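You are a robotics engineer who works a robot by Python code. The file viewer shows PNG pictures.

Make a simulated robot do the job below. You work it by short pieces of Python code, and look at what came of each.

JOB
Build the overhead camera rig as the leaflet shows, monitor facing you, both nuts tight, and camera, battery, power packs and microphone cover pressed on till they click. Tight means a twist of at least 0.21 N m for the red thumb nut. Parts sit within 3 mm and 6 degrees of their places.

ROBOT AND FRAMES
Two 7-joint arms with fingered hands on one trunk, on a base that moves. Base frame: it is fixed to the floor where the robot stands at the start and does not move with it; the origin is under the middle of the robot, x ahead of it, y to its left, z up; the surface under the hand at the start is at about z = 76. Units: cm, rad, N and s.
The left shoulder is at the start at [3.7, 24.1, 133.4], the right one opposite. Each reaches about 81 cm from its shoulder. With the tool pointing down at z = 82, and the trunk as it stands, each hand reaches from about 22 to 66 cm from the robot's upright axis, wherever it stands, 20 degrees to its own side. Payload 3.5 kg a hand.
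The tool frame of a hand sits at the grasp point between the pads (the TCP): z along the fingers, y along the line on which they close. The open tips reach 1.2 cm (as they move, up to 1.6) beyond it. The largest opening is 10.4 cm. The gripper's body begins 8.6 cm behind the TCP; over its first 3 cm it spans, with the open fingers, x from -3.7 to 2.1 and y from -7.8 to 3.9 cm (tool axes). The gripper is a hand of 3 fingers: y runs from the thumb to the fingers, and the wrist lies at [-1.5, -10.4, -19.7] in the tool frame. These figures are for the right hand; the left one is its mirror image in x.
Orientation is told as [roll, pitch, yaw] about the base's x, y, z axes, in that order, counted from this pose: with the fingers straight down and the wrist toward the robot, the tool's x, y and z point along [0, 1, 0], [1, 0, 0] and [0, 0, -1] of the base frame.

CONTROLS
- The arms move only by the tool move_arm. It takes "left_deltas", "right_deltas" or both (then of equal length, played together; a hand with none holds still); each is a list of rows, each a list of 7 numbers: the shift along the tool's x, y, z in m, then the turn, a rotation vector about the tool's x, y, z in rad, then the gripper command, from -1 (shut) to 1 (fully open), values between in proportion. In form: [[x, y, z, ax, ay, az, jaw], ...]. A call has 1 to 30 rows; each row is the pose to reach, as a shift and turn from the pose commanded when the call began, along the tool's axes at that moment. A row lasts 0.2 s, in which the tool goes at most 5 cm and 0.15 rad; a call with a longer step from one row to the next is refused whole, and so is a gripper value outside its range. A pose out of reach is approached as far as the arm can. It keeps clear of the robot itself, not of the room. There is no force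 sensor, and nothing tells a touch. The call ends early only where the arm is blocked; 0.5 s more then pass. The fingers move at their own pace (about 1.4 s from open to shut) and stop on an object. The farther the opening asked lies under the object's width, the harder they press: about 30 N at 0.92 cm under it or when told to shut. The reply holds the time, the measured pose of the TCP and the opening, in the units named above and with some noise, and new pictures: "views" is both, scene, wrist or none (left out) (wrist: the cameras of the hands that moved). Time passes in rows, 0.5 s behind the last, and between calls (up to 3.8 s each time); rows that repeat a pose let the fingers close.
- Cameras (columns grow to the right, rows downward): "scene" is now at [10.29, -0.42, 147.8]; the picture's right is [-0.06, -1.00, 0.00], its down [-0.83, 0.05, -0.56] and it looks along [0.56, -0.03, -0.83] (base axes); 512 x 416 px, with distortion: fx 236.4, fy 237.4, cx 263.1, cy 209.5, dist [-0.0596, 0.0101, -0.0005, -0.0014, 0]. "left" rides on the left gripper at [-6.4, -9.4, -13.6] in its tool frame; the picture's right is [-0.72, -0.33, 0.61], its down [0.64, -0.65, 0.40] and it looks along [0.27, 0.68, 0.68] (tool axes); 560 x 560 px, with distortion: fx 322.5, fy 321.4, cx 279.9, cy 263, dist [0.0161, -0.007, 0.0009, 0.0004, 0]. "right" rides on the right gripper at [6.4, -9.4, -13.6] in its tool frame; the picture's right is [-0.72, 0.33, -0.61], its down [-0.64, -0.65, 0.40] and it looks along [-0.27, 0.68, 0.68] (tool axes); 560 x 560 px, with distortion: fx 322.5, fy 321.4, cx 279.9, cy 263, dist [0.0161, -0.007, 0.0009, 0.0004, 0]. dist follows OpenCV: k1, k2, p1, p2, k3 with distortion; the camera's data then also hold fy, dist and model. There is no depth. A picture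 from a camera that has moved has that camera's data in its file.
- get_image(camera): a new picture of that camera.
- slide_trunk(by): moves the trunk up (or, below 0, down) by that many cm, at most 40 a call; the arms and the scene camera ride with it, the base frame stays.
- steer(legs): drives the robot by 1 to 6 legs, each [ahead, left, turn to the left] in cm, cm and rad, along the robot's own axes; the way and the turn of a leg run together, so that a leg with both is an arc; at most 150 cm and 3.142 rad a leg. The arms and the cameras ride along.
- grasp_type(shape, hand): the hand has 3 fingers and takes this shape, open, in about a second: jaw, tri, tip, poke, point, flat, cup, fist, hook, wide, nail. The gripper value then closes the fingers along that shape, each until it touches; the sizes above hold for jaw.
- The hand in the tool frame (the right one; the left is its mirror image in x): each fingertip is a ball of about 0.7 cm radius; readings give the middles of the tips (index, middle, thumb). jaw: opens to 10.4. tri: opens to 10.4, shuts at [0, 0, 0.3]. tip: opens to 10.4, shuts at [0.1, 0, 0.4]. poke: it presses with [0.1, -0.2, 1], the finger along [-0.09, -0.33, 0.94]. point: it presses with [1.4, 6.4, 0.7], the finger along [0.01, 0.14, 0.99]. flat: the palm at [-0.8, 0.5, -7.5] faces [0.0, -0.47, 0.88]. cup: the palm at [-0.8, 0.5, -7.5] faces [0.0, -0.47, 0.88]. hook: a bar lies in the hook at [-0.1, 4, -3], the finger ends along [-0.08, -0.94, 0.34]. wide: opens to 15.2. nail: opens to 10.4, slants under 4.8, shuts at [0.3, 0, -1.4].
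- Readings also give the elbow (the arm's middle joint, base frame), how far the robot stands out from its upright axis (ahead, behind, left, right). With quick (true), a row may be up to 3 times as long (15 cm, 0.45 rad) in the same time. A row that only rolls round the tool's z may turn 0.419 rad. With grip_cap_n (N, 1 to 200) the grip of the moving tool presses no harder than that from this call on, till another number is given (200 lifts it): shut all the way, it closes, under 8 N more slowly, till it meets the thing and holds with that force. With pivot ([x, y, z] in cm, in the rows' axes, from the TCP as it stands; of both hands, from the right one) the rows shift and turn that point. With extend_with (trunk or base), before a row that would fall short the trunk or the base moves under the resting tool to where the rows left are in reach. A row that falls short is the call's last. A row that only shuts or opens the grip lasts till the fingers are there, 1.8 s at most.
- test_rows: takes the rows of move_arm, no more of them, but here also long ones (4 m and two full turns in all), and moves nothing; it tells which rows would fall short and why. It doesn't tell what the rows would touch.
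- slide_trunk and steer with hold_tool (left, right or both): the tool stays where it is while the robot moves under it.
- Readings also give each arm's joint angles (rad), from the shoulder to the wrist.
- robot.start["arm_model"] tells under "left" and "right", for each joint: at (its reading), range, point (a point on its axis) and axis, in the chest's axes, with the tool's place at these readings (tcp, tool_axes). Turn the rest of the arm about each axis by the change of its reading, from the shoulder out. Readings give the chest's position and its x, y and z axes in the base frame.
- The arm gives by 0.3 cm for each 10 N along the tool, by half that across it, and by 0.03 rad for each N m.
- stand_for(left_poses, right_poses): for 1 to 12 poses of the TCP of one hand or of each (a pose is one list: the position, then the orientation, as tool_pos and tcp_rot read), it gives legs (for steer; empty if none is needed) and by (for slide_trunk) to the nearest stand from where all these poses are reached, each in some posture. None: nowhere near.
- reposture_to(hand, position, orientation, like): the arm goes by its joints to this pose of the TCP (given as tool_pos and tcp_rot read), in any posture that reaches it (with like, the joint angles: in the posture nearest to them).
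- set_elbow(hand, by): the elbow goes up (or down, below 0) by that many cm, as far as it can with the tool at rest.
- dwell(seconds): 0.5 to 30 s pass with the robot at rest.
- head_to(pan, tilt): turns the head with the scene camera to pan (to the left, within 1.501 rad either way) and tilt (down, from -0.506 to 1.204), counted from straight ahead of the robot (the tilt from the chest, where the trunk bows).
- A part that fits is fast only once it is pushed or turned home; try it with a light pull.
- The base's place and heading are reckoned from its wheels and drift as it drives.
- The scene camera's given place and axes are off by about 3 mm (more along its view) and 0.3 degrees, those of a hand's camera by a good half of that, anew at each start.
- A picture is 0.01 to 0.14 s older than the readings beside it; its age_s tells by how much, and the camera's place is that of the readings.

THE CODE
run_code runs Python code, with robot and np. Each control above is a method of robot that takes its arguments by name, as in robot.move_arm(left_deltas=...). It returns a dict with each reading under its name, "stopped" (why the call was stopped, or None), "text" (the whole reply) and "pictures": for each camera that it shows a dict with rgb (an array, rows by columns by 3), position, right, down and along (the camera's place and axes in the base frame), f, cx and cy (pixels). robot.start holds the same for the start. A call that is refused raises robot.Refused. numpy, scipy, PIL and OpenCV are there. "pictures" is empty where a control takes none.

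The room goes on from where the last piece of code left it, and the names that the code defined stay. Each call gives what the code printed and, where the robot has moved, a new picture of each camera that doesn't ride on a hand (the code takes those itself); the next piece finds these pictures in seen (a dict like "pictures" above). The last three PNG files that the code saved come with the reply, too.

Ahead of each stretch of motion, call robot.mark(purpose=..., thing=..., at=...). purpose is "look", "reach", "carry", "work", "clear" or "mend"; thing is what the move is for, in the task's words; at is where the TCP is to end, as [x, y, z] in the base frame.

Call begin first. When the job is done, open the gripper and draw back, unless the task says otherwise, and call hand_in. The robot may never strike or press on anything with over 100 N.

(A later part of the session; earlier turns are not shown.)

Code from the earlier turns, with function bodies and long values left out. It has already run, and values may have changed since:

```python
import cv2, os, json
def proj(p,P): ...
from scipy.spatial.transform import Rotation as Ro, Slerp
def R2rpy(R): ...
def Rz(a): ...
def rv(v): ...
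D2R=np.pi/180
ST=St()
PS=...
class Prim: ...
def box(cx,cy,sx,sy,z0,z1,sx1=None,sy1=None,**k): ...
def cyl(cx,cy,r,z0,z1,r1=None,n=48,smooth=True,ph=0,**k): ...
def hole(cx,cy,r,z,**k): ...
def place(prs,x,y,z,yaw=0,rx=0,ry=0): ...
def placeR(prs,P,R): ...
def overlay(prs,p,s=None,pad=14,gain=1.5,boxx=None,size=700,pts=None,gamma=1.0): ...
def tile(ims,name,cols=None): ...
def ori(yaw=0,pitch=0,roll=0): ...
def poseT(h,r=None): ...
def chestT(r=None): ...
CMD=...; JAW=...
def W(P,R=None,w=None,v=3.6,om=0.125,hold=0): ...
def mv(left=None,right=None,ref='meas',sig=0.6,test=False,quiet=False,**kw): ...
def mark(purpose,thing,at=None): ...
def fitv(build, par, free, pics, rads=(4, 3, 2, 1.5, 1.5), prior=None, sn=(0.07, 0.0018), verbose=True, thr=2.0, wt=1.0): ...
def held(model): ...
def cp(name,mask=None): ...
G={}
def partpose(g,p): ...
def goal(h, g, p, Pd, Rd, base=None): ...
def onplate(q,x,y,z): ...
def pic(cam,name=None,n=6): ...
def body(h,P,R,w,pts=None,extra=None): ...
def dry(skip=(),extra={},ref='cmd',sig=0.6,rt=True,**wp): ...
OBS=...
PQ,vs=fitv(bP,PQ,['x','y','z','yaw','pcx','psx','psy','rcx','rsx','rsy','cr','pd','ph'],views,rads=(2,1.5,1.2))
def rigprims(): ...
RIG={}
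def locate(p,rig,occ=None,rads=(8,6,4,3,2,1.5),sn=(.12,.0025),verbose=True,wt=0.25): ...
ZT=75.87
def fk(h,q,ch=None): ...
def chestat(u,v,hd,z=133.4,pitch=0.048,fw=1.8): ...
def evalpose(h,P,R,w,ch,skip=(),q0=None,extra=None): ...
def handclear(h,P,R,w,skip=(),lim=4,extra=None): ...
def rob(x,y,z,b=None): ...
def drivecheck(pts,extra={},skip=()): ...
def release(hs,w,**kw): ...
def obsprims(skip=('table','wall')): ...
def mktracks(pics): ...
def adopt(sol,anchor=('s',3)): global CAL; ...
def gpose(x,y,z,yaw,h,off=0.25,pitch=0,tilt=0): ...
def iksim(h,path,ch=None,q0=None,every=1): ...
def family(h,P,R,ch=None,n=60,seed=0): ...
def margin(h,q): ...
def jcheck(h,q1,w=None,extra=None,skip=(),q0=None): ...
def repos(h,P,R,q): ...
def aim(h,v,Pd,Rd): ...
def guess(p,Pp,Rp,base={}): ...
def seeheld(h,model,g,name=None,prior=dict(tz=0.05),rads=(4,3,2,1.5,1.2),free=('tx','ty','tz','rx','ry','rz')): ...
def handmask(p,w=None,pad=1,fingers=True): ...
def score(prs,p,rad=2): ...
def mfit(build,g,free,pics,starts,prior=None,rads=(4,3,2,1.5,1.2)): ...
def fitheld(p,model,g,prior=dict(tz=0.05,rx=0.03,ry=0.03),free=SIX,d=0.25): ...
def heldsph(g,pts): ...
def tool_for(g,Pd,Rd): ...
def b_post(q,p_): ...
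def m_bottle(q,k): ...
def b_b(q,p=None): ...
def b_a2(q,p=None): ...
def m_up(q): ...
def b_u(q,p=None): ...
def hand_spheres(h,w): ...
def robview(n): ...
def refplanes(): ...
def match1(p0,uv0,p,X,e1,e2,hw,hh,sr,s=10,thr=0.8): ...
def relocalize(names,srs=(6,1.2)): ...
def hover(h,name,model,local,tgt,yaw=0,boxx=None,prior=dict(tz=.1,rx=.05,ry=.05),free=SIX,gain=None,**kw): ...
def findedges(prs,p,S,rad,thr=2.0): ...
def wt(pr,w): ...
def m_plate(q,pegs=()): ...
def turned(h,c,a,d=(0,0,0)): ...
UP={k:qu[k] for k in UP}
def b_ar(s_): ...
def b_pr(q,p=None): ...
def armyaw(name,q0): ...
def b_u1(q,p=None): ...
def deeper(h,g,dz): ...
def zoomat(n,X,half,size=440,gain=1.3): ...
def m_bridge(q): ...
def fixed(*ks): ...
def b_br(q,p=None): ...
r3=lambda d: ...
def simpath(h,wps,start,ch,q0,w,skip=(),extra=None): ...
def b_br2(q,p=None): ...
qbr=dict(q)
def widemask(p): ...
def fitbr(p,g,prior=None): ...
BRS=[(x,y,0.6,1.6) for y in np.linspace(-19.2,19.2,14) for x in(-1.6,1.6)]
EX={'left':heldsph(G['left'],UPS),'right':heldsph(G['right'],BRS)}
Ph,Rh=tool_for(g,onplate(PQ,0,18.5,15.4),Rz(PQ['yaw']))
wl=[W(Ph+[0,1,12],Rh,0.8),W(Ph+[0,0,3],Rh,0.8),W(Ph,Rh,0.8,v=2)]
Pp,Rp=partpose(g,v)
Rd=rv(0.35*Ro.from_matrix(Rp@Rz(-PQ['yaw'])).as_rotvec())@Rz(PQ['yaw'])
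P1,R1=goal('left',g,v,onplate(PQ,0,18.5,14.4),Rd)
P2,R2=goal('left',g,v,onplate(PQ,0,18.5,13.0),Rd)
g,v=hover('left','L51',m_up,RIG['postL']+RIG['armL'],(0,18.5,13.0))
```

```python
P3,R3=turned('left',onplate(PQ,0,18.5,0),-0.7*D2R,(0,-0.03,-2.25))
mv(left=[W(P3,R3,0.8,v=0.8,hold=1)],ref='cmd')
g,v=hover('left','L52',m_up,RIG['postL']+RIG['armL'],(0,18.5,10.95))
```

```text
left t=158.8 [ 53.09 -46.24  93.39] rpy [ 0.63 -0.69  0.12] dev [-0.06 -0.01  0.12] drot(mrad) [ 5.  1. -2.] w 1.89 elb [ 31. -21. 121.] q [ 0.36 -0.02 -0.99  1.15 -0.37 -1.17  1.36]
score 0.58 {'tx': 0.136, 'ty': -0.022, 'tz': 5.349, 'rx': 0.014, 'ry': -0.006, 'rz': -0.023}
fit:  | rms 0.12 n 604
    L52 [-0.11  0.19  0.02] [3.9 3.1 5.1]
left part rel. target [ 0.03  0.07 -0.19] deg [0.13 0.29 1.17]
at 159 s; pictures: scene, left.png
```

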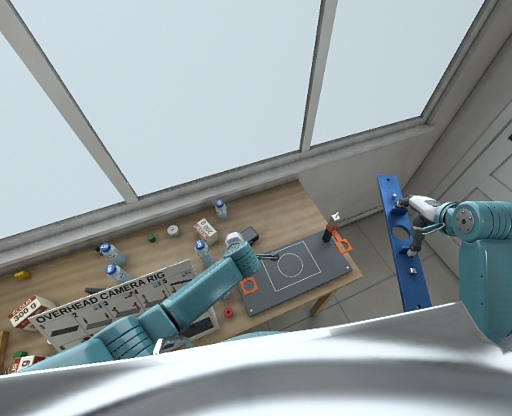

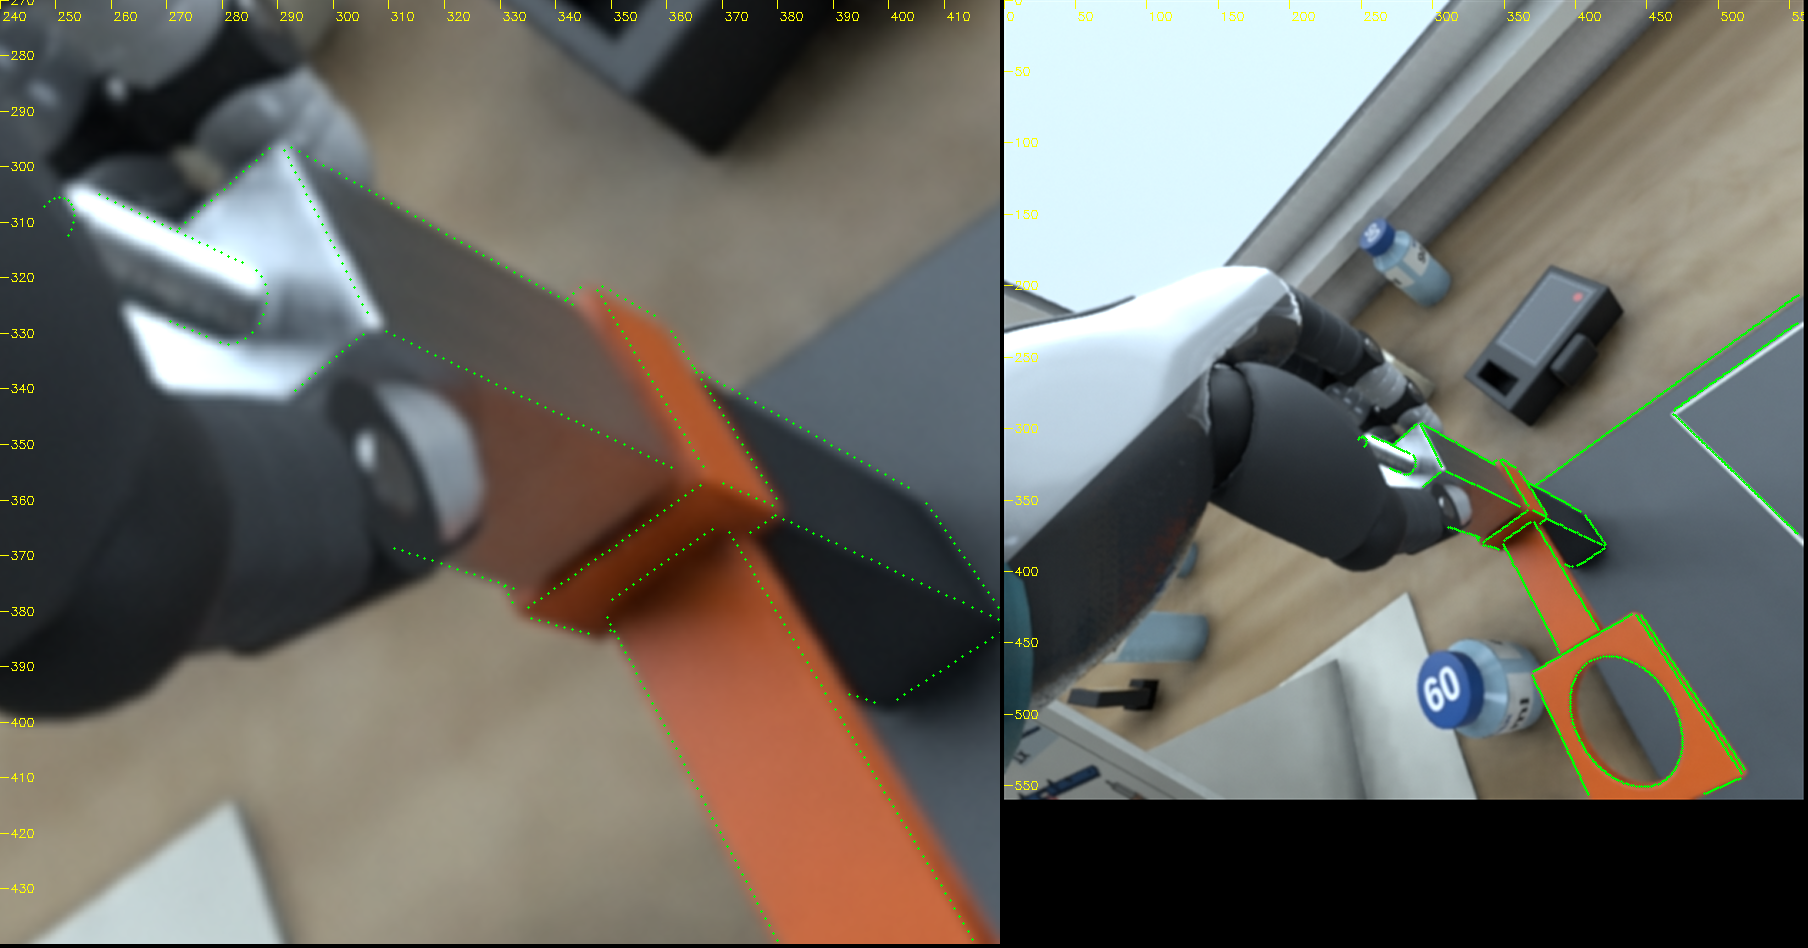

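```python
RIG['upL']=place(m_up(UP),*onplate(PQ,0,18.5,10.95),PQ['yaw'])
OBS['upL']=[Prim(p.V[:p.n]+Rz(PQ['yaw'])@[0,37,0],p.V[p.n:]+Rz(PQ['yaw'])@[0,37,0]) for p in OBS['upR']]
P0,R0=CMD['left']; JAW['left']=4.8
wl=[W(P0+[0,0,5.5],R0,4.8),W(P0+[-5,2,8],ori(0),5.0),W([38.5,-36,100],ori(0),5.0)]
EX={'right':heldsph(G['right'],BRS)}
dry(left=wl,skip=('upL',))
g=G['right']
Pb,Rb=tool_for(g,onplate(PQ,0,0,20.9),Rz(PQ['yaw'])); print(Pb,R2rpy(Rb)/D2R if 0 else '')
wr=[W(onplate(PQ,-6,-11,28),ori(-55*D2R),0.8,v=3,om=0.1),W(Pb+[0,0,2],Rb,0.8,v=2.5,om=0.1),W(Pb,Rb,0.8,v=1.2)]
dry(right=wr,extra=EX)
JAW['left']=0.8
```

```text
left n 9 end [ 38.5 -36.  100. ] rpy [0. 0. 0.] ikerr 0.00 q [-0.04  0.36 -1.09  2.01 -0.51 -1.54  1.36] elb [ 22.  -7. 120.] | postL 2.8(thumb@0)
arm-arm 24.3
every row is in reach
[ 53.14 -64.81 100.51] 
right n 16 end [ 53.14 -64.81 100.51] rpy [ -0.9  -0.9 -90. ] ikerr 0.00 q [ 0.41 -0.39 -0.04  1.07 -1.   -1.51  1.56] elb [ 24. -54. 124.] | upL 1.0(held@15), upR 1.0(held@15)
arm-arm -2.5
every row is in reach
at 159 s; pictures: scene
```

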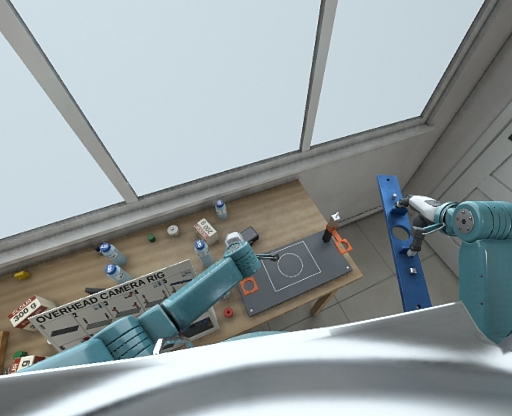

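```python
wl=[W(P0+[0,0,5.5],R0,4.8),W(P0+[-5,2,8],ori(0),5.0),W([38.5,-34.5,100],ori(0),5.0)]
mark('clear','upper post',[38.5,-34.5,100])
release(['left'],4.8)
mv(left=wl,ref='cmd')
p=pic('left','L53')
v=locate(handmask(cp('L53')),rigprims())
tile([overlay(rigprims(),v,boxx=(0,0,560,560),size=900,gain=1.3),overlay(RIG['upL']+RIG['armL'],v,size=900,gain=1.3)],'a.png')
for mid in [(-6,-11,28,-55),(-2,-14,27,-55),(0,-14,27,-70),(-4,-12,27,-45)]:
    wr=[W(onplate(PQ,*mid[:3]),ori(mid[3]*D2R),0.8,v=3,om=0.1),W(Pb+[0,0,2],Rb,0.8,v=2.5,om=0.1),W(Pb,Rb,0.8,v=1.2)]
    dry(right=wr,extra=EX)
```

```text
left t=160.4 [ 53.08 -46.22  93.36] rpy [ 0.63 -0.63  0.12] dev [-0.07  0.    0.09] drot(mrad) [ 5.  2. -2.] w 4.56 elb [ 31. -21. 121.] q [ 0.35 -0.02 -0.99  1.15 -0.37 -1.17  1.36]
left t=162.7 [ 38.63 -34.37 100.03] rpy [ 0.17 -0.17  0.12] dev [0.13 0.13 0.03] drot(mrad) [ 3. -3.  2.] w 4.9 elb [ 23.  -6. 120.] q [-0.04  0.42 -1.09  2.05 -0.49 -1.53  1.39]
fit:  | rms 0.14 n 800
    L53 [-0.2   0.37 -0.21] [ 1.9 -0.3 -3.1]
right n 16 end [ 53.14 -64.81 100.51] rpy [ -0.9  -0.9 -90. ] ikerr 0.00 q [ 0.41 -0.39 -0.04  1.07 -1.   -1.51  1.57] elb [ 24. -54. 124.] | upL 1.0(held@15), upR 1.0(held@15)
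arm-arm 8.7
every row is in reach
right n 17 end [ 53.14 -64.81 100.51] rpy [ -0.9  -0.9 -90. ] ikerr 0.00 q [ 0.41 -0.39 -0.04  1.07 -1.   -1.51  1.57] elb [ 24. -54. 124.] | upL 1.0(held@16), upR 1.0(held@16)
arm-arm 8.9
every row is in reach
right n 17 end [ 53.14 -64.81 100.51] rpy [ -0.9  -0.9 -90. ] ikerr 0.00 q [ 0.41 -0.39 -0.04  1.07 -1.   -1.51  1.57] elb [ 24. -54. 124.] | upL 1.0(held@16), upR 1.0(held@16)
arm-arm 8.9
every row is in reach
right n 18 end [ 53.14 -64.81 100.51] rpy [ -0.9  -0.9 -90. ] ikerr 0.00 q [ 0.41 -0.39 -0.04  1.07 -1.   -1.51  1.57] elb [ 24. -54. 124.] | upL 1.0(held@17), upR 1.0(held@17)
arm-arm 8.6
every row is in reach
at 163 s; pictures: scene, a.png
```

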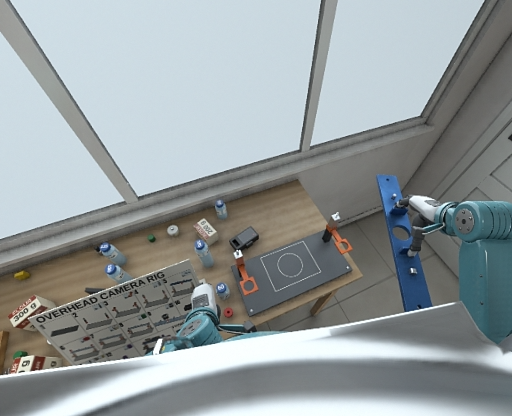

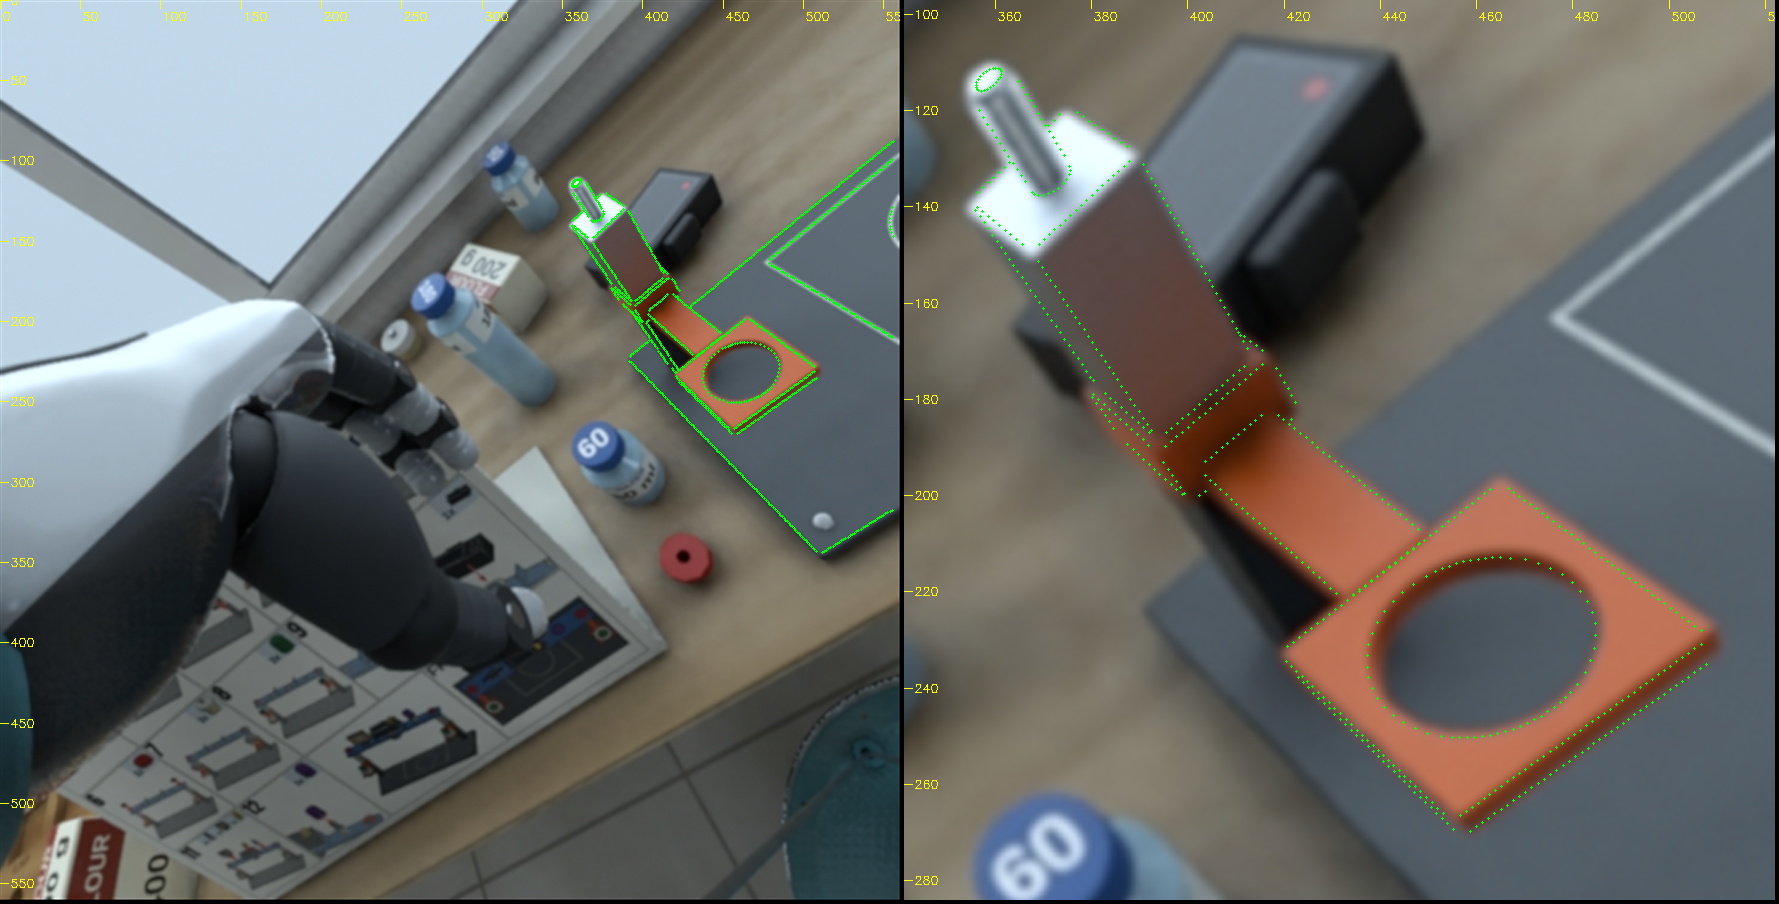

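```python
Pb,Rb=tool_for(dict(g,ry=0,rx=0.008),onplate(PQ,0,0,21.0),Rz(PQ['yaw']))
wr=[W(onplate(PQ,-4,-12,27.5),ori(-55*D2R),0.8,v=3,om=0.1),W(Pb+[0,0,2],Rb,0.8,v=2.5,om=0.09),W(Pb,Rb,0.8,v=1.2)]
mark('carry','blue bridge',onplate(PQ,0,0,19.4))
mv(right=wr,ref='cmd')
p=pic('right','R54'); pl=pic('left','L54'); ps=pic('scene','S54')
g=G['right']=fitbr(p,G['right'])
BR=held(m_bridge)(g,p)
tile([overlay(rigprims()+BR,p,boxx=(0,0,560,560),size=900,gain=1.1),overlay(rigprims()+BR,pl,boxx=(260,0,560,300),size=900,gain=1.3)],'a.png')
```

```text
right t=166.5 [ 53.2  -64.89 100.64] rpy [ -0.    -0.57 -89.66] dev [ 0.1  -0.05  0.03] drot(mrad) [-2. -0.  6.] w 11.95 elb [ 25. -62. 124.] q [ 0.51 -0.05 -0.64  1.1  -0.37 -1.74  1.85]
score 0.71 {'tx': -0.156, 'ty': -0.299, 'tz': 2.662, 'rx': 0.008, 'ry': -0.052, 'rz': -1.563}
at 167 s; pictures: scene, a.png
```

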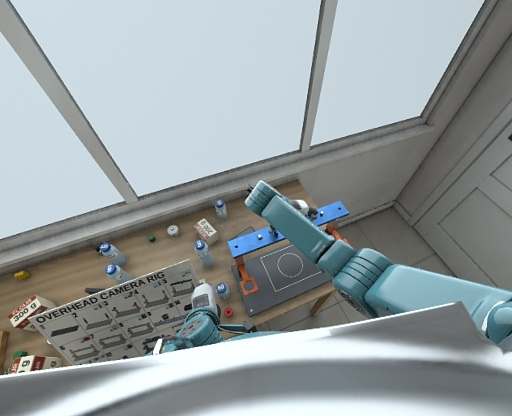

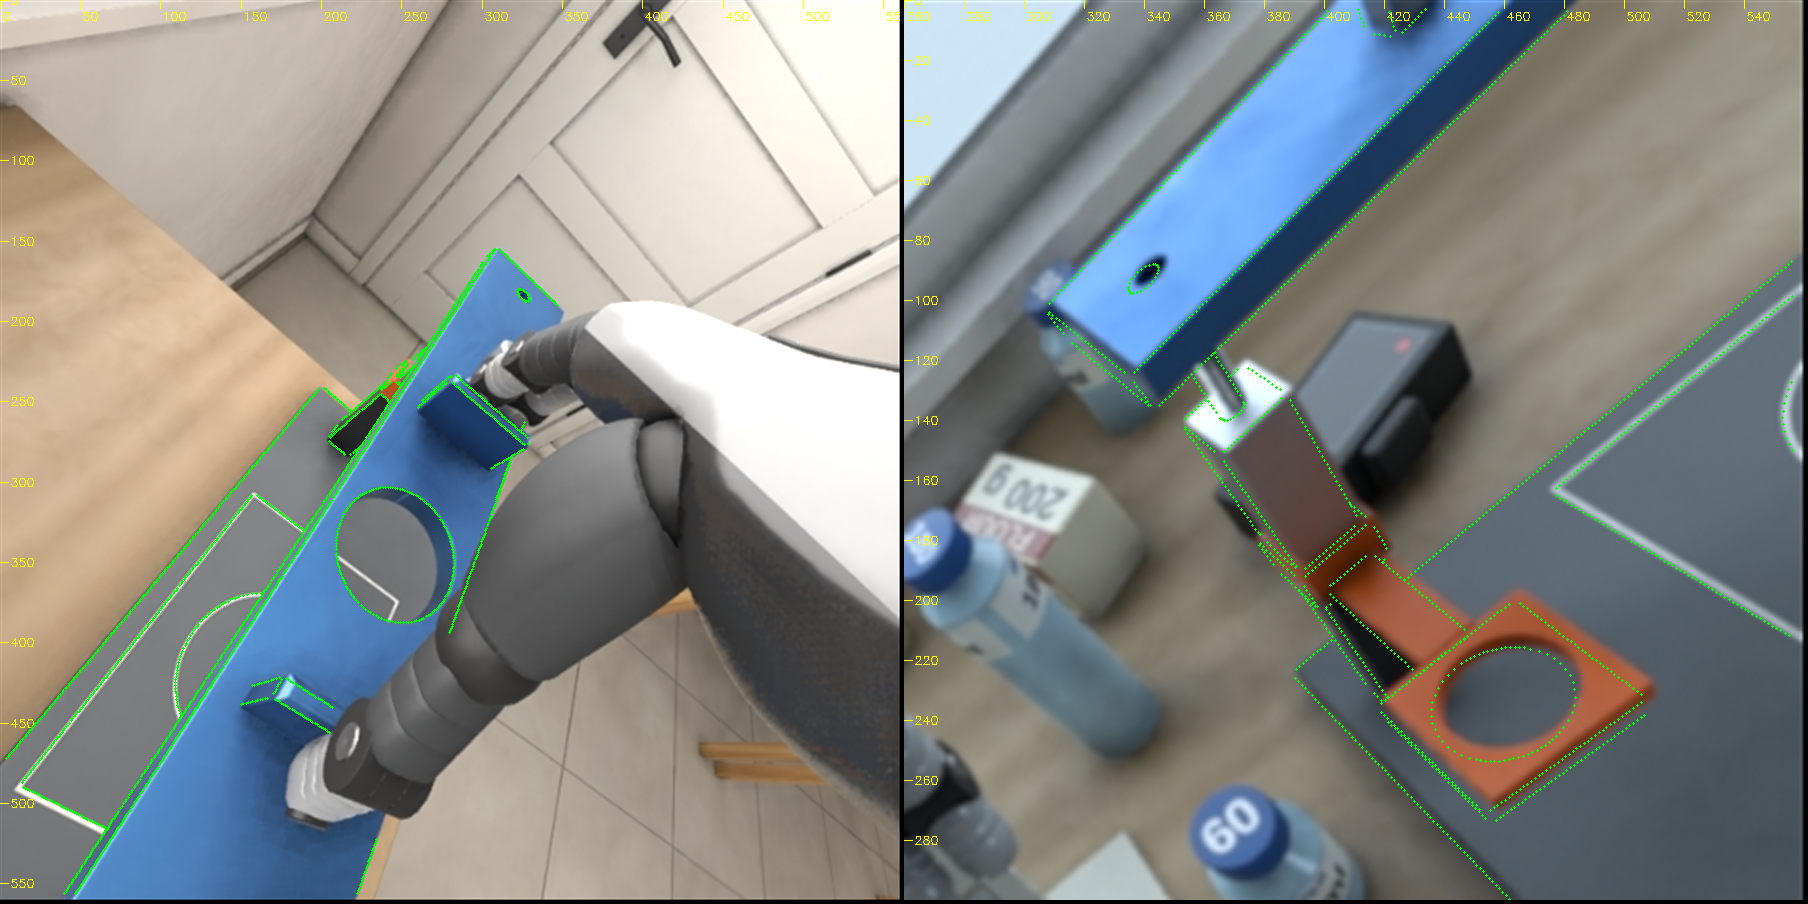

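```python
BD={k:v for k,v in qbr.items() if k not in 'xya'}
def poseq(q): return onplate(PQ,q['px'],q['py'],q['pz']),Rz(PQ['yaw'])@rv([q['ax'],q['ay'],0])@Rz(q['az'])
def b_free(model,D,rig):
    def b(q,p=None): return rig+placeR(model(D),*poseq(q))
    return b
def qfrom(P,R):
    e=Rz(-PQ['yaw'])@(P-onplate(PQ,0,0,0)); M=Rz(-PQ['yaw'])@R; yaw=np.arctan2(M[1,0],M[0,0]); a=Ro.from_matrix(M@Rz(-yaw)).as_rotvec()
    return dict(px=e[0],py=e[1],pz=e[2],ax=a[0],ay=a[1],az=yaw+a[2])
P6=['px','py','pz','ax','ay','az']
def armmask(ps,hs=('left','right'),pad=1):
    m=np.zeros(ps['rgb'].shape[:2],np.uint8)
    for h in hs:
        C,r,nm=body(h,*poseT(h),ST.r[h+'_width'],fk(h,ST.r[h+'_joint angles'])[2])
        for c,rr in zip(C,r):
            z=(c-ps['position'])@ps['along']
            if z>5:
                u,v=proj(ps,c); cv2.circle(m,(int(u),int(v)),int(rr*ps['f']/z+pad),1,-1)
    ps['mask']=m; return ps
q0=qfrom(*partpose(g,p)); print(r3(q0))
views=[widemask(cp('R54')),handmask(cp('L54')),armmask(cp('S54'))]
bb=b_free(m_bridge,BD,rigprims())
qq,vs=fitv(bb,q0,P6,views,rads=(6,4,3,2,1.5,1.2),sn=(.2,.004),wt=0.3)
def ends(qq):
    P,R=poseq(qq)
    for s in(1,-1): print('  hole',s,Rz(-PQ['yaw'])@(P+R@[0,18.5*s,0]-onplate(PQ,0,18.5*s,0)))
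ends(qq)
tile([overlay(bb(qq),vs[0],boxx=(180,140,370,330),size=700,gain=1.1),overlay(bb(qq),vs[1],boxx=(290,50,430,190),size=700,gain=1.3),overlay(bb(qq),vs[2],boxx=(220,185,360,325),size=700,gain=1.1)],'a.png')
```

```text
{'px': -0.114, 'py': 0.097, 'pz': 20.901, 'ax': -0.001, 'ay': 0.052, 'az': -0.0}
fit: px=-0.075(0.038), py=0.035(0.027), pz=20.842(0.038), ax=-0.002(0.002), ay=0.038(0.003), az=-0.005(0.001) | rms 0.10 n 2943
    R54 [-0.1  -0.03  0.07] [1.2 2.4 0.1]
    L54 [-0.08  0.45 -0.23] [ 4.5 -3.2 -2.1]
    S54 [ 0.02  0.11 -0.07] [-0.4  1.1 -0.3]
  hole 1 [ 0.02  0.03 20.8 ]
  hole -1 [-0.17  0.04 20.88]
at 167 s; pictures: none, as the robot has not moved
```

View /workdir/runs/start0/a.png

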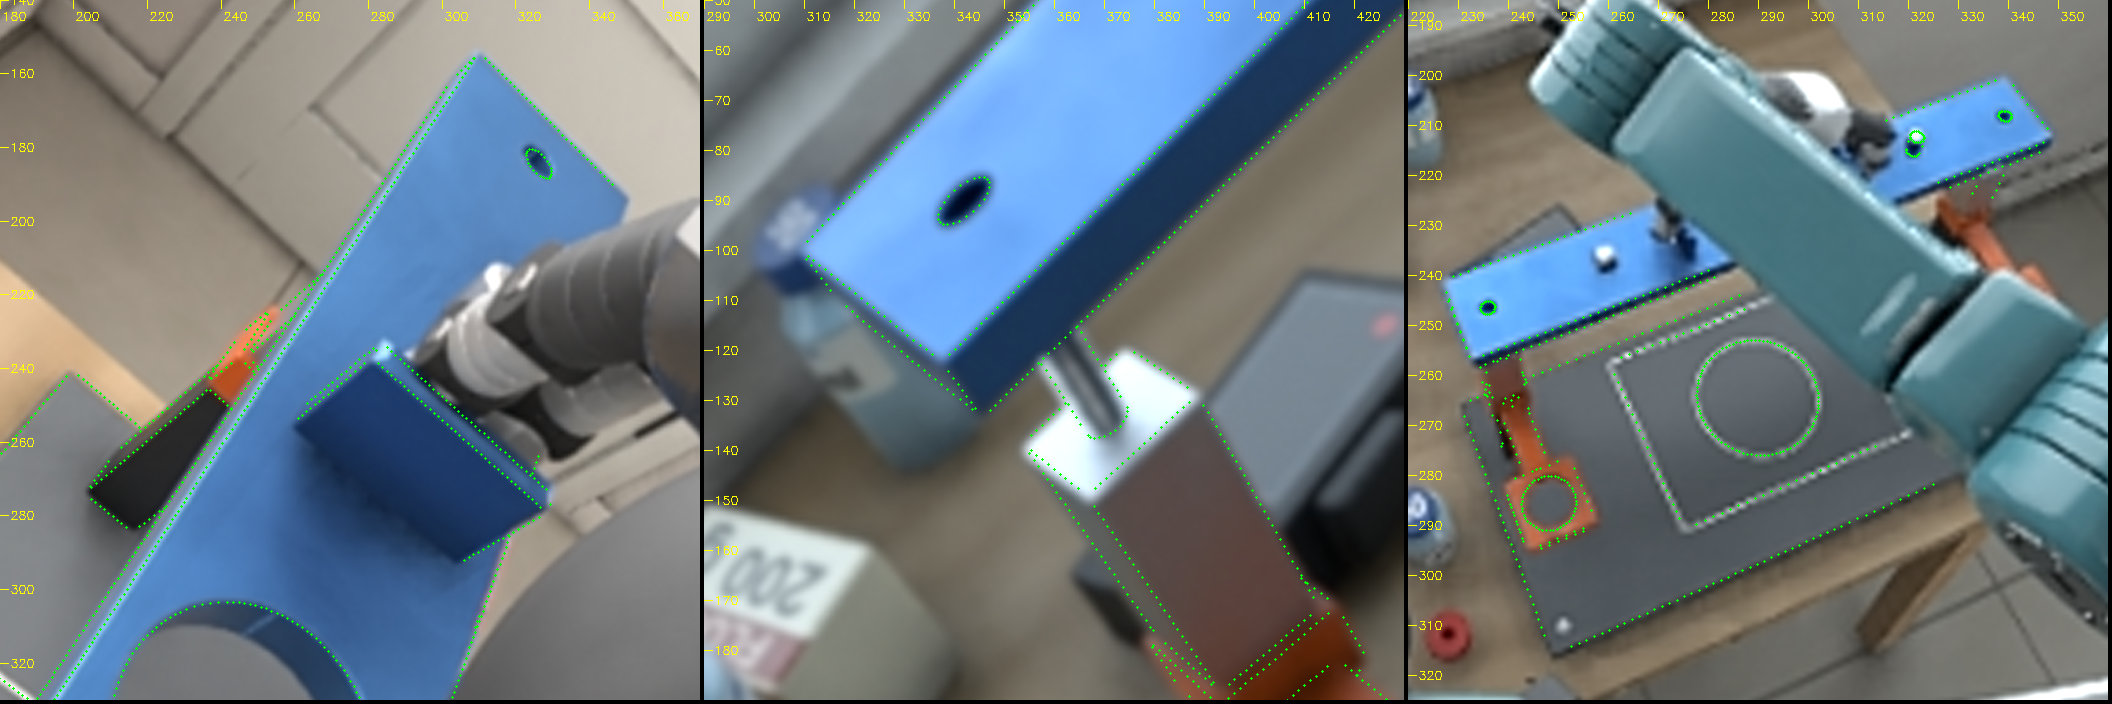

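```python
def goalq(h,qq,tgt,yaw=0,ax=0,ay=0,base=None):
    Pp,Rp=poseq(qq); Pd,Rd=poseq(dict(px=tgt[0],py=tgt[1],pz=tgt[2],ax=ax,ay=ay,az=yaw)); Pc,Rc=base or CMD[h]; D=Rd@Rp.T
    return Pd+D@(Pc-Pp),D@Rc
P1,R1=goalq('right',qq,(0,0,19.9),ay=0.008); P2,R2=goalq('right',qq,(0,0,18.7),ay=0.008)
print(CMD['right'][0],P1,P2)
mark('work','blue bridge',P2-[0,0,1.8])
mv(right=[W(P1,R1,0.8,v=0.7),W(P2,R2,0.8,v=0.35)],ref='cmd')
p=pic('right','R55'); pl=pic('left','L55'); ps=pic('scene','S55'); print(ST.r['right_fingertips'])
g=G['right']=fitbr(p,G['right'])
q0=qfrom(*partpose(g,p))
views=[widemask(cp('R55')),handmask(cp('L55')),armmask(cp('S55'))]
qq,vs=fitv(bb,q0,P6,views,rads=(6,4,3,2,1.5,1.2),sn=(.2,.004),wt=0.3); ends(qq)
tile([overlay(bb(qq),vs[0],boxx=(180,140,370,330),size=700,gain=1.1),overlay(bb(qq),vs[1],boxx=(290,50,430,190),size=700,gain=1.3),overlay(bb(qq),vs[2],boxx=(220,185,360,325),size=700,gain=1.1)],'b.png')
```

```text
[ 53.11 -64.83 100.61] [ 53.1  -64.87  99.67] [ 53.1  -64.87  98.47]
right t=168.4 [ 53.18 -64.93  98.56] rpy [  1.43  -0.4  -89.72] dev [ 0.08 -0.06  0.09] drot(mrad) [-1.  5.  0.] w 12.1 elb [ 25. -63. 124.] q [ 0.52 -0.03 -0.7   1.03 -0.32 -1.67  1.93]
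[[0.73, 6.37, 0.01], [-0.97, 6.31, 0.03], [-0.02, -7.15, -0.52]]
score 0.74 {'tx': -0.168, 'ty': -0.295, 'tz': 2.649, 'rx': 0.01, 'ry': -0.043, 'rz': -1.574}
fit: px=-0.010(0.037), py=0.021(0.027), pz=18.742(0.041), ax=0.001(0.002), ay=0.002(0.004), az=0.006(0.001) | rms 0.10 n 2992
    R55 [-0.09  0.   -0.02] [1.5 1.5 1.6]
    L55 [-0.1   0.55 -0.14] [ 6.2 -1.6 -3.4]
    S55 [ 0.    0.11 -0.06] [-0.6  0.9 -1.2]
  hole 1 [-0.13  0.02 18.76]
  hole -1 [ 0.11  0.02 18.73]
at 168 s; pictures: scene
```

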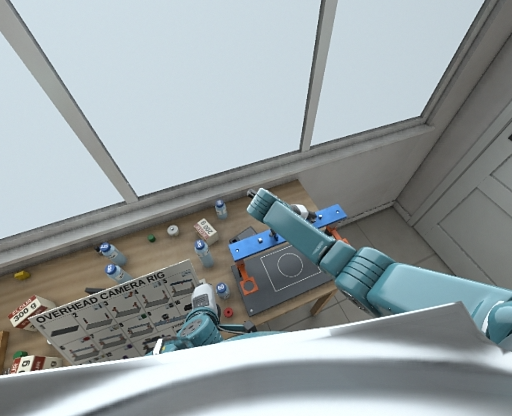

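```python
P3,R3=turned('right',onplate(PQ,0,0,0),-0.002,(0,0,-1.95))
mv(right=[W(P3,R3,0.8,v=0.55,hold=1)],ref='cmd')
p=pic('right','R56'); pl=pic('left','L56'); ps=pic('scene','S56'); print(ST.r['right_fingertips'])
g=G['right']=fitbr(p,G['right'])
q0=qfrom(*partpose(g,p))
views=[widemask(cp('R56')),handmask(cp('L56')),armmask(cp('S56'))]
qq,vs=fitv(bb,q0,P6,views,rads=(6,4,3,2,1.5,1.2),sn=(.2,.004),wt=0.3); ends(qq)
tile([overlay(bb(qq),vs[0],boxx=(180,140,370,330),size=640,gain=1.1),overlay(bb(qq),vs[1],boxx=(290,50,430,190),size=640,gain=1.3),overlay(bb(qq),vs[2],boxx=(220,185,360,325),size=640,gain=1.1)],'b.png')
```

```text
right t=169.8 [ 53.24 -65.    96.68] rpy [  1.43  -0.34 -89.78] dev [ 0.14 -0.13  0.16] drot(mrad) [-0.  5.  1.] w 12.14 elb [ 26. -63. 124.] q [ 0.55 -0.03 -0.77  0.94 -0.26 -1.61  2.  ]
[[0.69, 6.41, -0.05], [-0.97, 6.31, 0.03], [0.07, -7.09, -0.44]]
score 0.68 {'tx': -0.414, 'ty': -0.136, 'tz': 2.826, 'rx': -0.003, 'ry': -0.144, 'rz': -1.566}
fit: px=-0.214(0.031), py=-0.097(0.035), pz=16.689(0.041), ax=-0.004(0.003), ay=0.191(0.006), az=0.002(0.001) | rms 0.08 n 2993
    R56 [-0.27 -0.03  0.09] [3.2 2.6 0.4]
    L56 [-0.11  0.56 -0.18] [ 5.  -1.3 -5. ]
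    S56 [ 0.02  0.12 -0.04] [-0.8  0.6 -2.5]
  hole 1 [-0.26 -0.1  16.62]
  hole -1 [-0.17 -0.1  16.76]
at 170 s; pictures: scene, b.png
```

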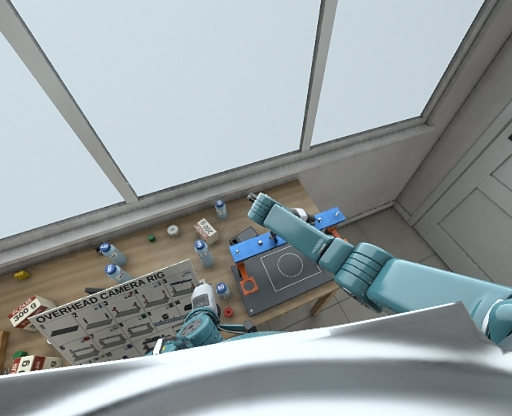

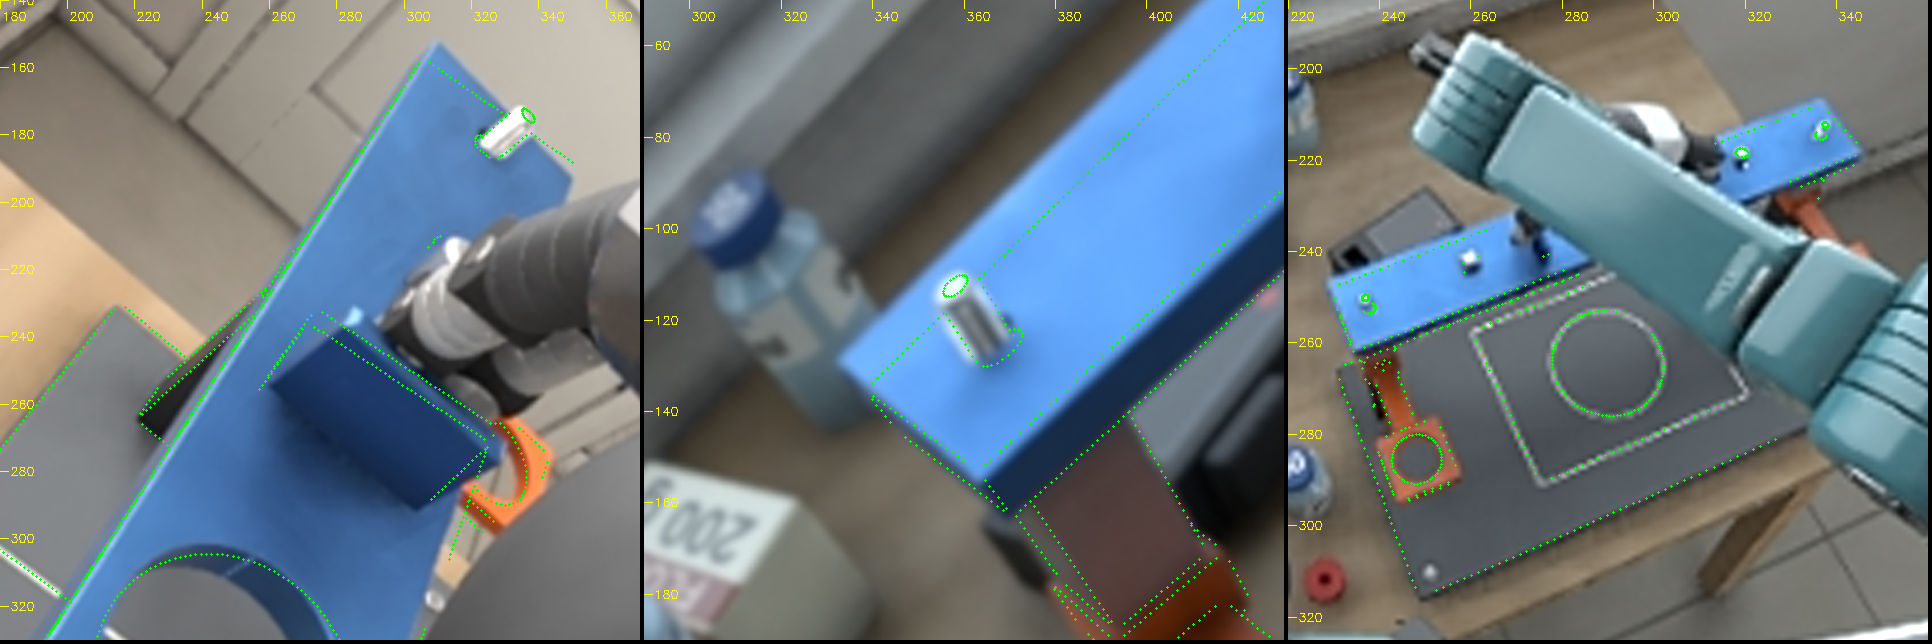

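```python
q0=dict(px=0,py=0,pz=16.95,ax=0,ay=0,az=0)
views=[widemask(cp('R56')),handmask(cp('L56')),armmask(cp('S56'))]
views=[locate(v,bb(q0),verbose=False,sn=(.25,.004)) for v in views]
qq,vs=fitv(bb,q0,P6,views,rads=(2.5,2,1.5,1.2),sn=(.2,.004),wt=0.3); ends(qq)
tile([overlay(bb(qq),vs[0],boxx=(180,140,370,330),size=640,gain=1.1),overlay(bb(qq),vs[1],boxx=(290,50,430,190),size=640,gain=1.3),overlay(bb(qq),vs[2],boxx=(220,185,360,325),size=640,gain=1.1)],'b.png')
```

```text
fit: px=0.033(0.031), py=-0.015(0.025), pz=16.898(0.035), ax=-0.001(0.002), ay=-0.009(0.004), az=0.001(0.001) | rms 0.08 n 3028
    R56 [-0.04 -0.    0.07] [-1.5  0.5  1. ]
    L56 [0.07 0.16 0.09] [ 4.9 -0.6 -0.6]
    S56 [-0.01  0.1  -0.01] [ 1.  -0.1 -1.2]
  hole 1 [ 0.01 -0.01 16.88]
  hole -1 [ 0.06 -0.01 16.92]
at 170 s; pictures: b.png
```

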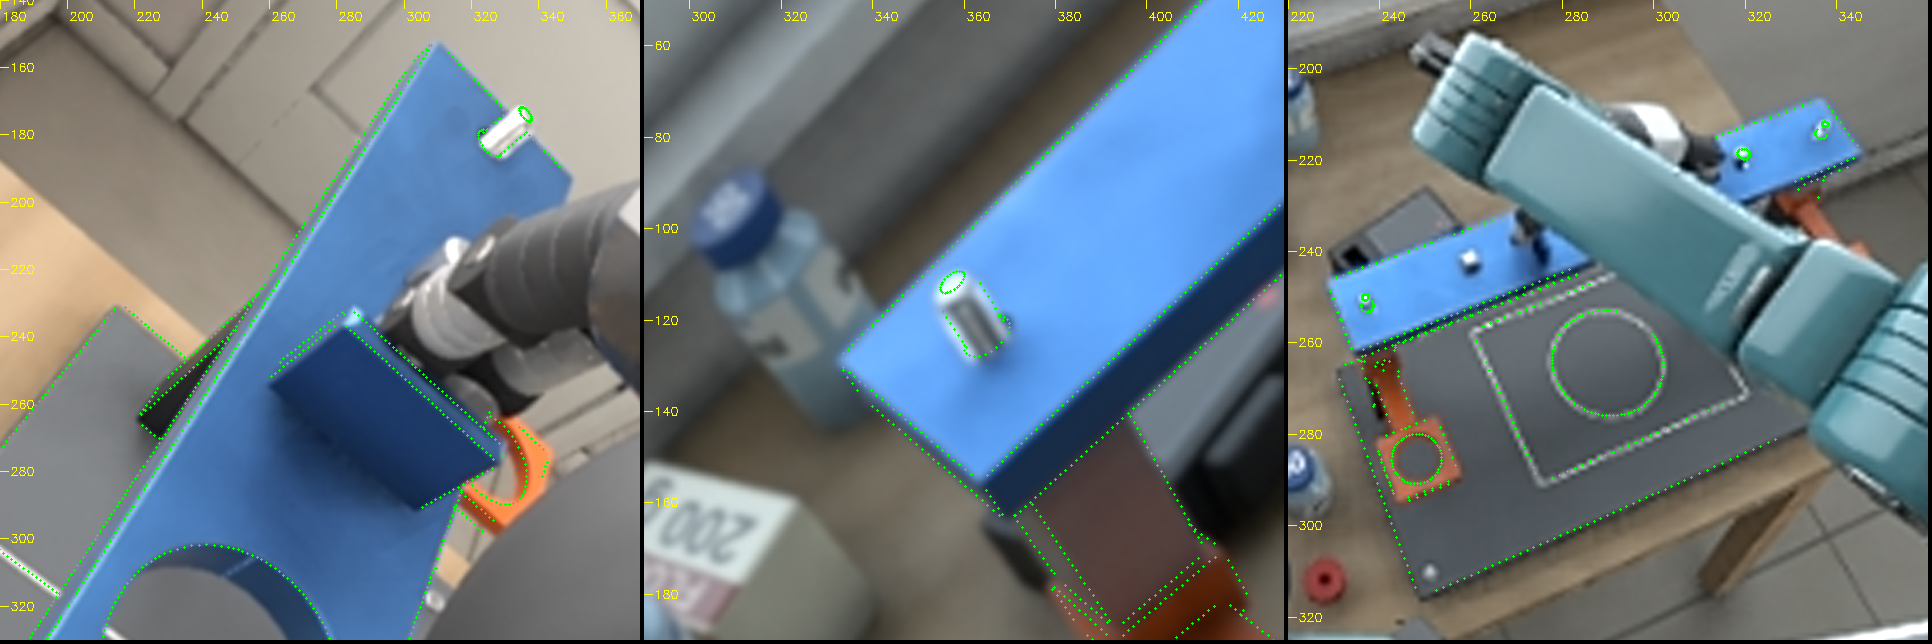

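```python
ZB=16.92
RIG['bridge']=place(m_bridge(BD),*onplate(PQ,0,0,ZB),PQ['yaw'])
OBS['rbridge']=place([box(0,0,5.8,41,0,1.2),box(0,5.87,4.1,.5,1.2,3.6),box(0,-5.87,4.1,.5,1.2,3.6),box(0,10.75,1.2,1.2,1.2,2.5),box(0,-11.2,1,1,1.2,2.7)],*onplate(PQ,0,0,ZB),PQ['yaw'])
tile([zoomat('L56',[41.8,-36.9,76.6],3,600,1.5),zoomat('R40',[41.8,-36.9,76.6],3,600,1.3),zoomat('L43',[42.3,29.6,76.6],3,600,1.5)],'a.png')
print([k for k in PS])
```

```text
['S0', 'S1', 'S2', 'L0', 'R0', 'S3', 'R1', 'L1', 'S4', 'R2', 'L2', 'L3', 'R3', 'S5', 'L4', 'L5', 'R6', 'L6', 'R7', 'L7', 'R8', 'L9', 'R9', 'S10', 'L10', 'R10', 'L11', 'R11', 'S11', 'L12', 'R12', 'L131', 'R132', 'L14', 'R14', 'L15', 'R15', 'L16', 'R16', 'S16', 'S17', 'R17', 'L17', 'R18', 'R19', 'R20', 'R21', 'R22', 'R23', 'R24', 'R25', 'R26', 'S27', 'R27', 'L27', 'R28', 'R29', 'R30', 'R31', 'R32', 'R33', 'R34', 'R35', 'R36', 'R37', 'R38', 'R39', 'S40', 'L40', 'R40', 'L41', 'L42', 'L43', 'S44', 'L44', 'R44', 'R45', 'R46', 'R47', 'R48', 'S49', 'L49', 'R49', 'L50', 'L51', 'L52', 'L53', 'R54', 'L54', 'S54', 'R55', 'L55', 'S55', 'R56', 'L56', 'S56']
at 170 s; pictures: a.png
```

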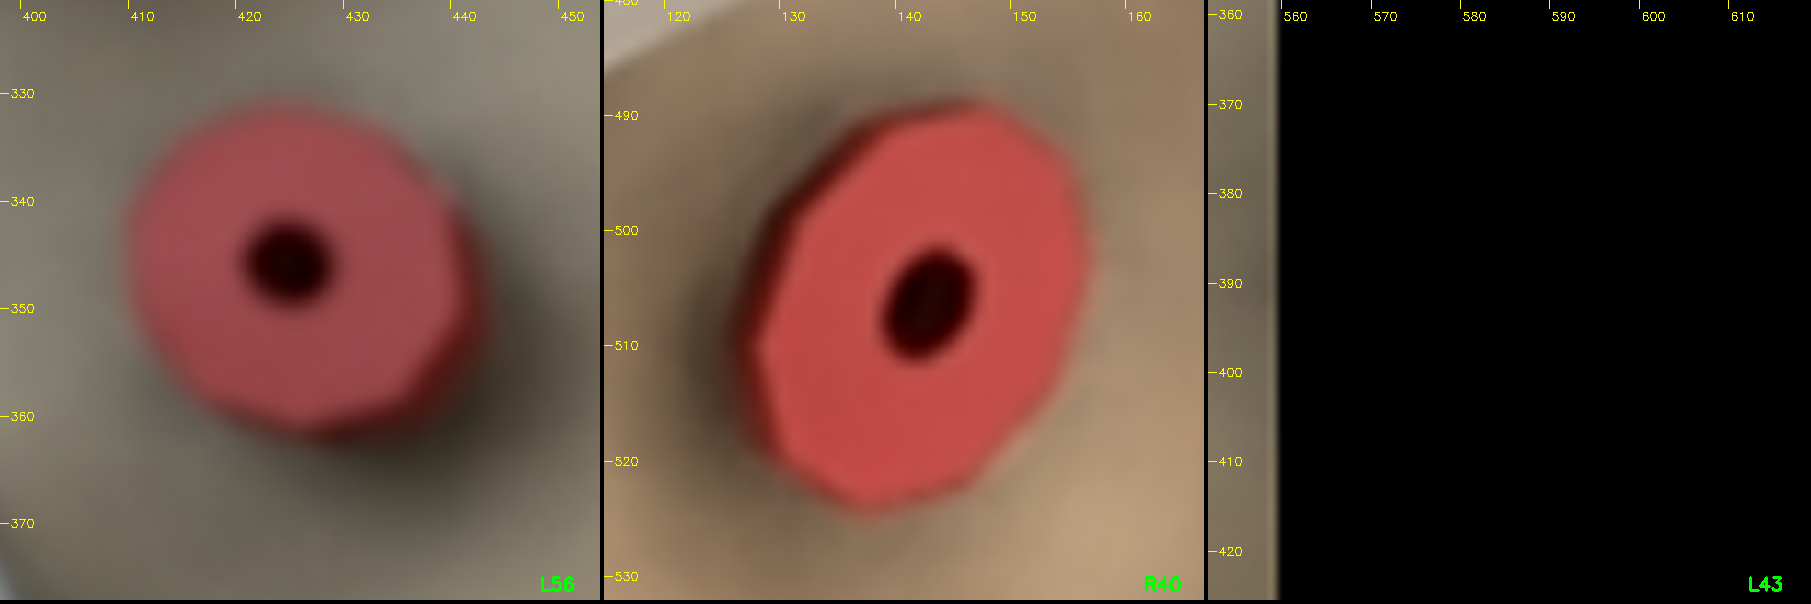

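```python
def m_nut(q): return [cyl(0,0,q['r'],0,q['h'],n=10,smooth=False),hole(0,0,q['hr'],q['h'],n=24)]
def b_nut(q,p=None): return place(m_nut(q),q['x'],q['y'],ZT,q['a'])
best=None
vL=locate(handmask(cp('L56')),rigprims(),verbose=False,sn=(.25,.004))
for a in np.arange(0,.62,.1):
    q,vs=fitv(b_nut,dict(x=41.8,y=-36.9,a=a,r=1.65,h=1.45,hr=.45),['x','y','a','r','h','hr'],[vL,cp('R40')],verbose=False,prior=dict(h=.2),sn=(.1,.002))
    sc=np.mean([score(b_nut(q),v) for v in vs])
    if best is None or sc>best[0]: best=(sc,q,vs)
sc,qn,vs=best; print(sc,r3(qn))
tile([overlay(b_nut(qn),v,size=600,gain=1.3) for v in vs],'a.png')
for yaw in(-60,-45,-30,-15,0,15,30,45):
    Pg,Rg=gpose(qn['x'],qn['y'],ZT+1.35,yaw*D2R,'left',off=0.12)
    print(yaw,end=' '); simpath('left',[(Pg+[0,0,8],Rg),(Pg,Rg)],CMD['left'],chestT(),np.array(ST.r['left_joint angles']),4.8,skip=('nut1','table'))
```

```text
0.7284962676656681 {'x': 41.855, 'y': -36.9, 'a': 0.062, 'r': 1.606, 'h': 1.194, 'hr': 0.402}
-60   q [ 0.28  0.21 -1.28  0.74 -0.31 -0.06  0.88] err 0.00 marg 0.50 j4 maxdq 0.26 leaflet -0.3(thumb), armL 1.5(finger), plate 1.6(finger), b60 1.8(finger)
-45   q [ 0.18  0.17 -1.12  0.78 -0.69 -0.22  1.29] err 0.01 marg 0.53 j4 maxdq 0.24 b60 0.5(finger), leaflet 0.5(thumb), armL 2.1(finger), plate 2.1(finger)
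-30   q [ 0.17  0.14 -1.18  0.78 -0.78 -0.44  1.62] err 0.00 marg 0.54 j2 maxdq 0.25 b60 -0.7(finger), leaflet 1.3(back), plate 2.8(finger), armL 2.8(finger)
-15   q [ 0.17  0.07 -1.19  0.73 -0.77 -0.62  1.81] err 0.01 marg 0.47 j2 maxdq 0.26 b60 -1.3(finger), leaflet 1.3(back), postL 3.6(finger), plate 3.7(finger)
0   q [ 0.18 -0.03 -1.15  0.62 -0.75 -0.76  1.98] err 0.01 marg 0.37 j2 maxdq 0.30 b60 -0.6(finger), leaflet 1.3(knuckle), postL 3.9(finger), armL 4.6(finger)
15   q [ 0.23 -0.18 -1.1   0.39 -0.75 -0.84  2.18] err 0.00 marg 0.22 j2 maxdq 0.41 b60 -0.3(finger), leaflet 0.5(finger), plate 4.1(thumb), postL 4.2(knuckle)
30   q [ 0.29 -0.34 -0.69  0.13 -1.04 -0.86  2.35] err 1.58 marg 0.06 j2 maxdq 0.48 leaflet -0.5(finger), b60 0.4(finger), plate 3.2(thumb), armL 4.1(thumb)
45   q [ 0.45 -0.39 -0.75  0.06 -0.83 -0.86  2.57] err 17.22 marg 0.01 j4 maxdq 0.54 leaflet -0.8(finger), b60 1.5(finger), plate 2.4(thumb), armL 2.9(cam)
at 170 s; pictures: a.png
```

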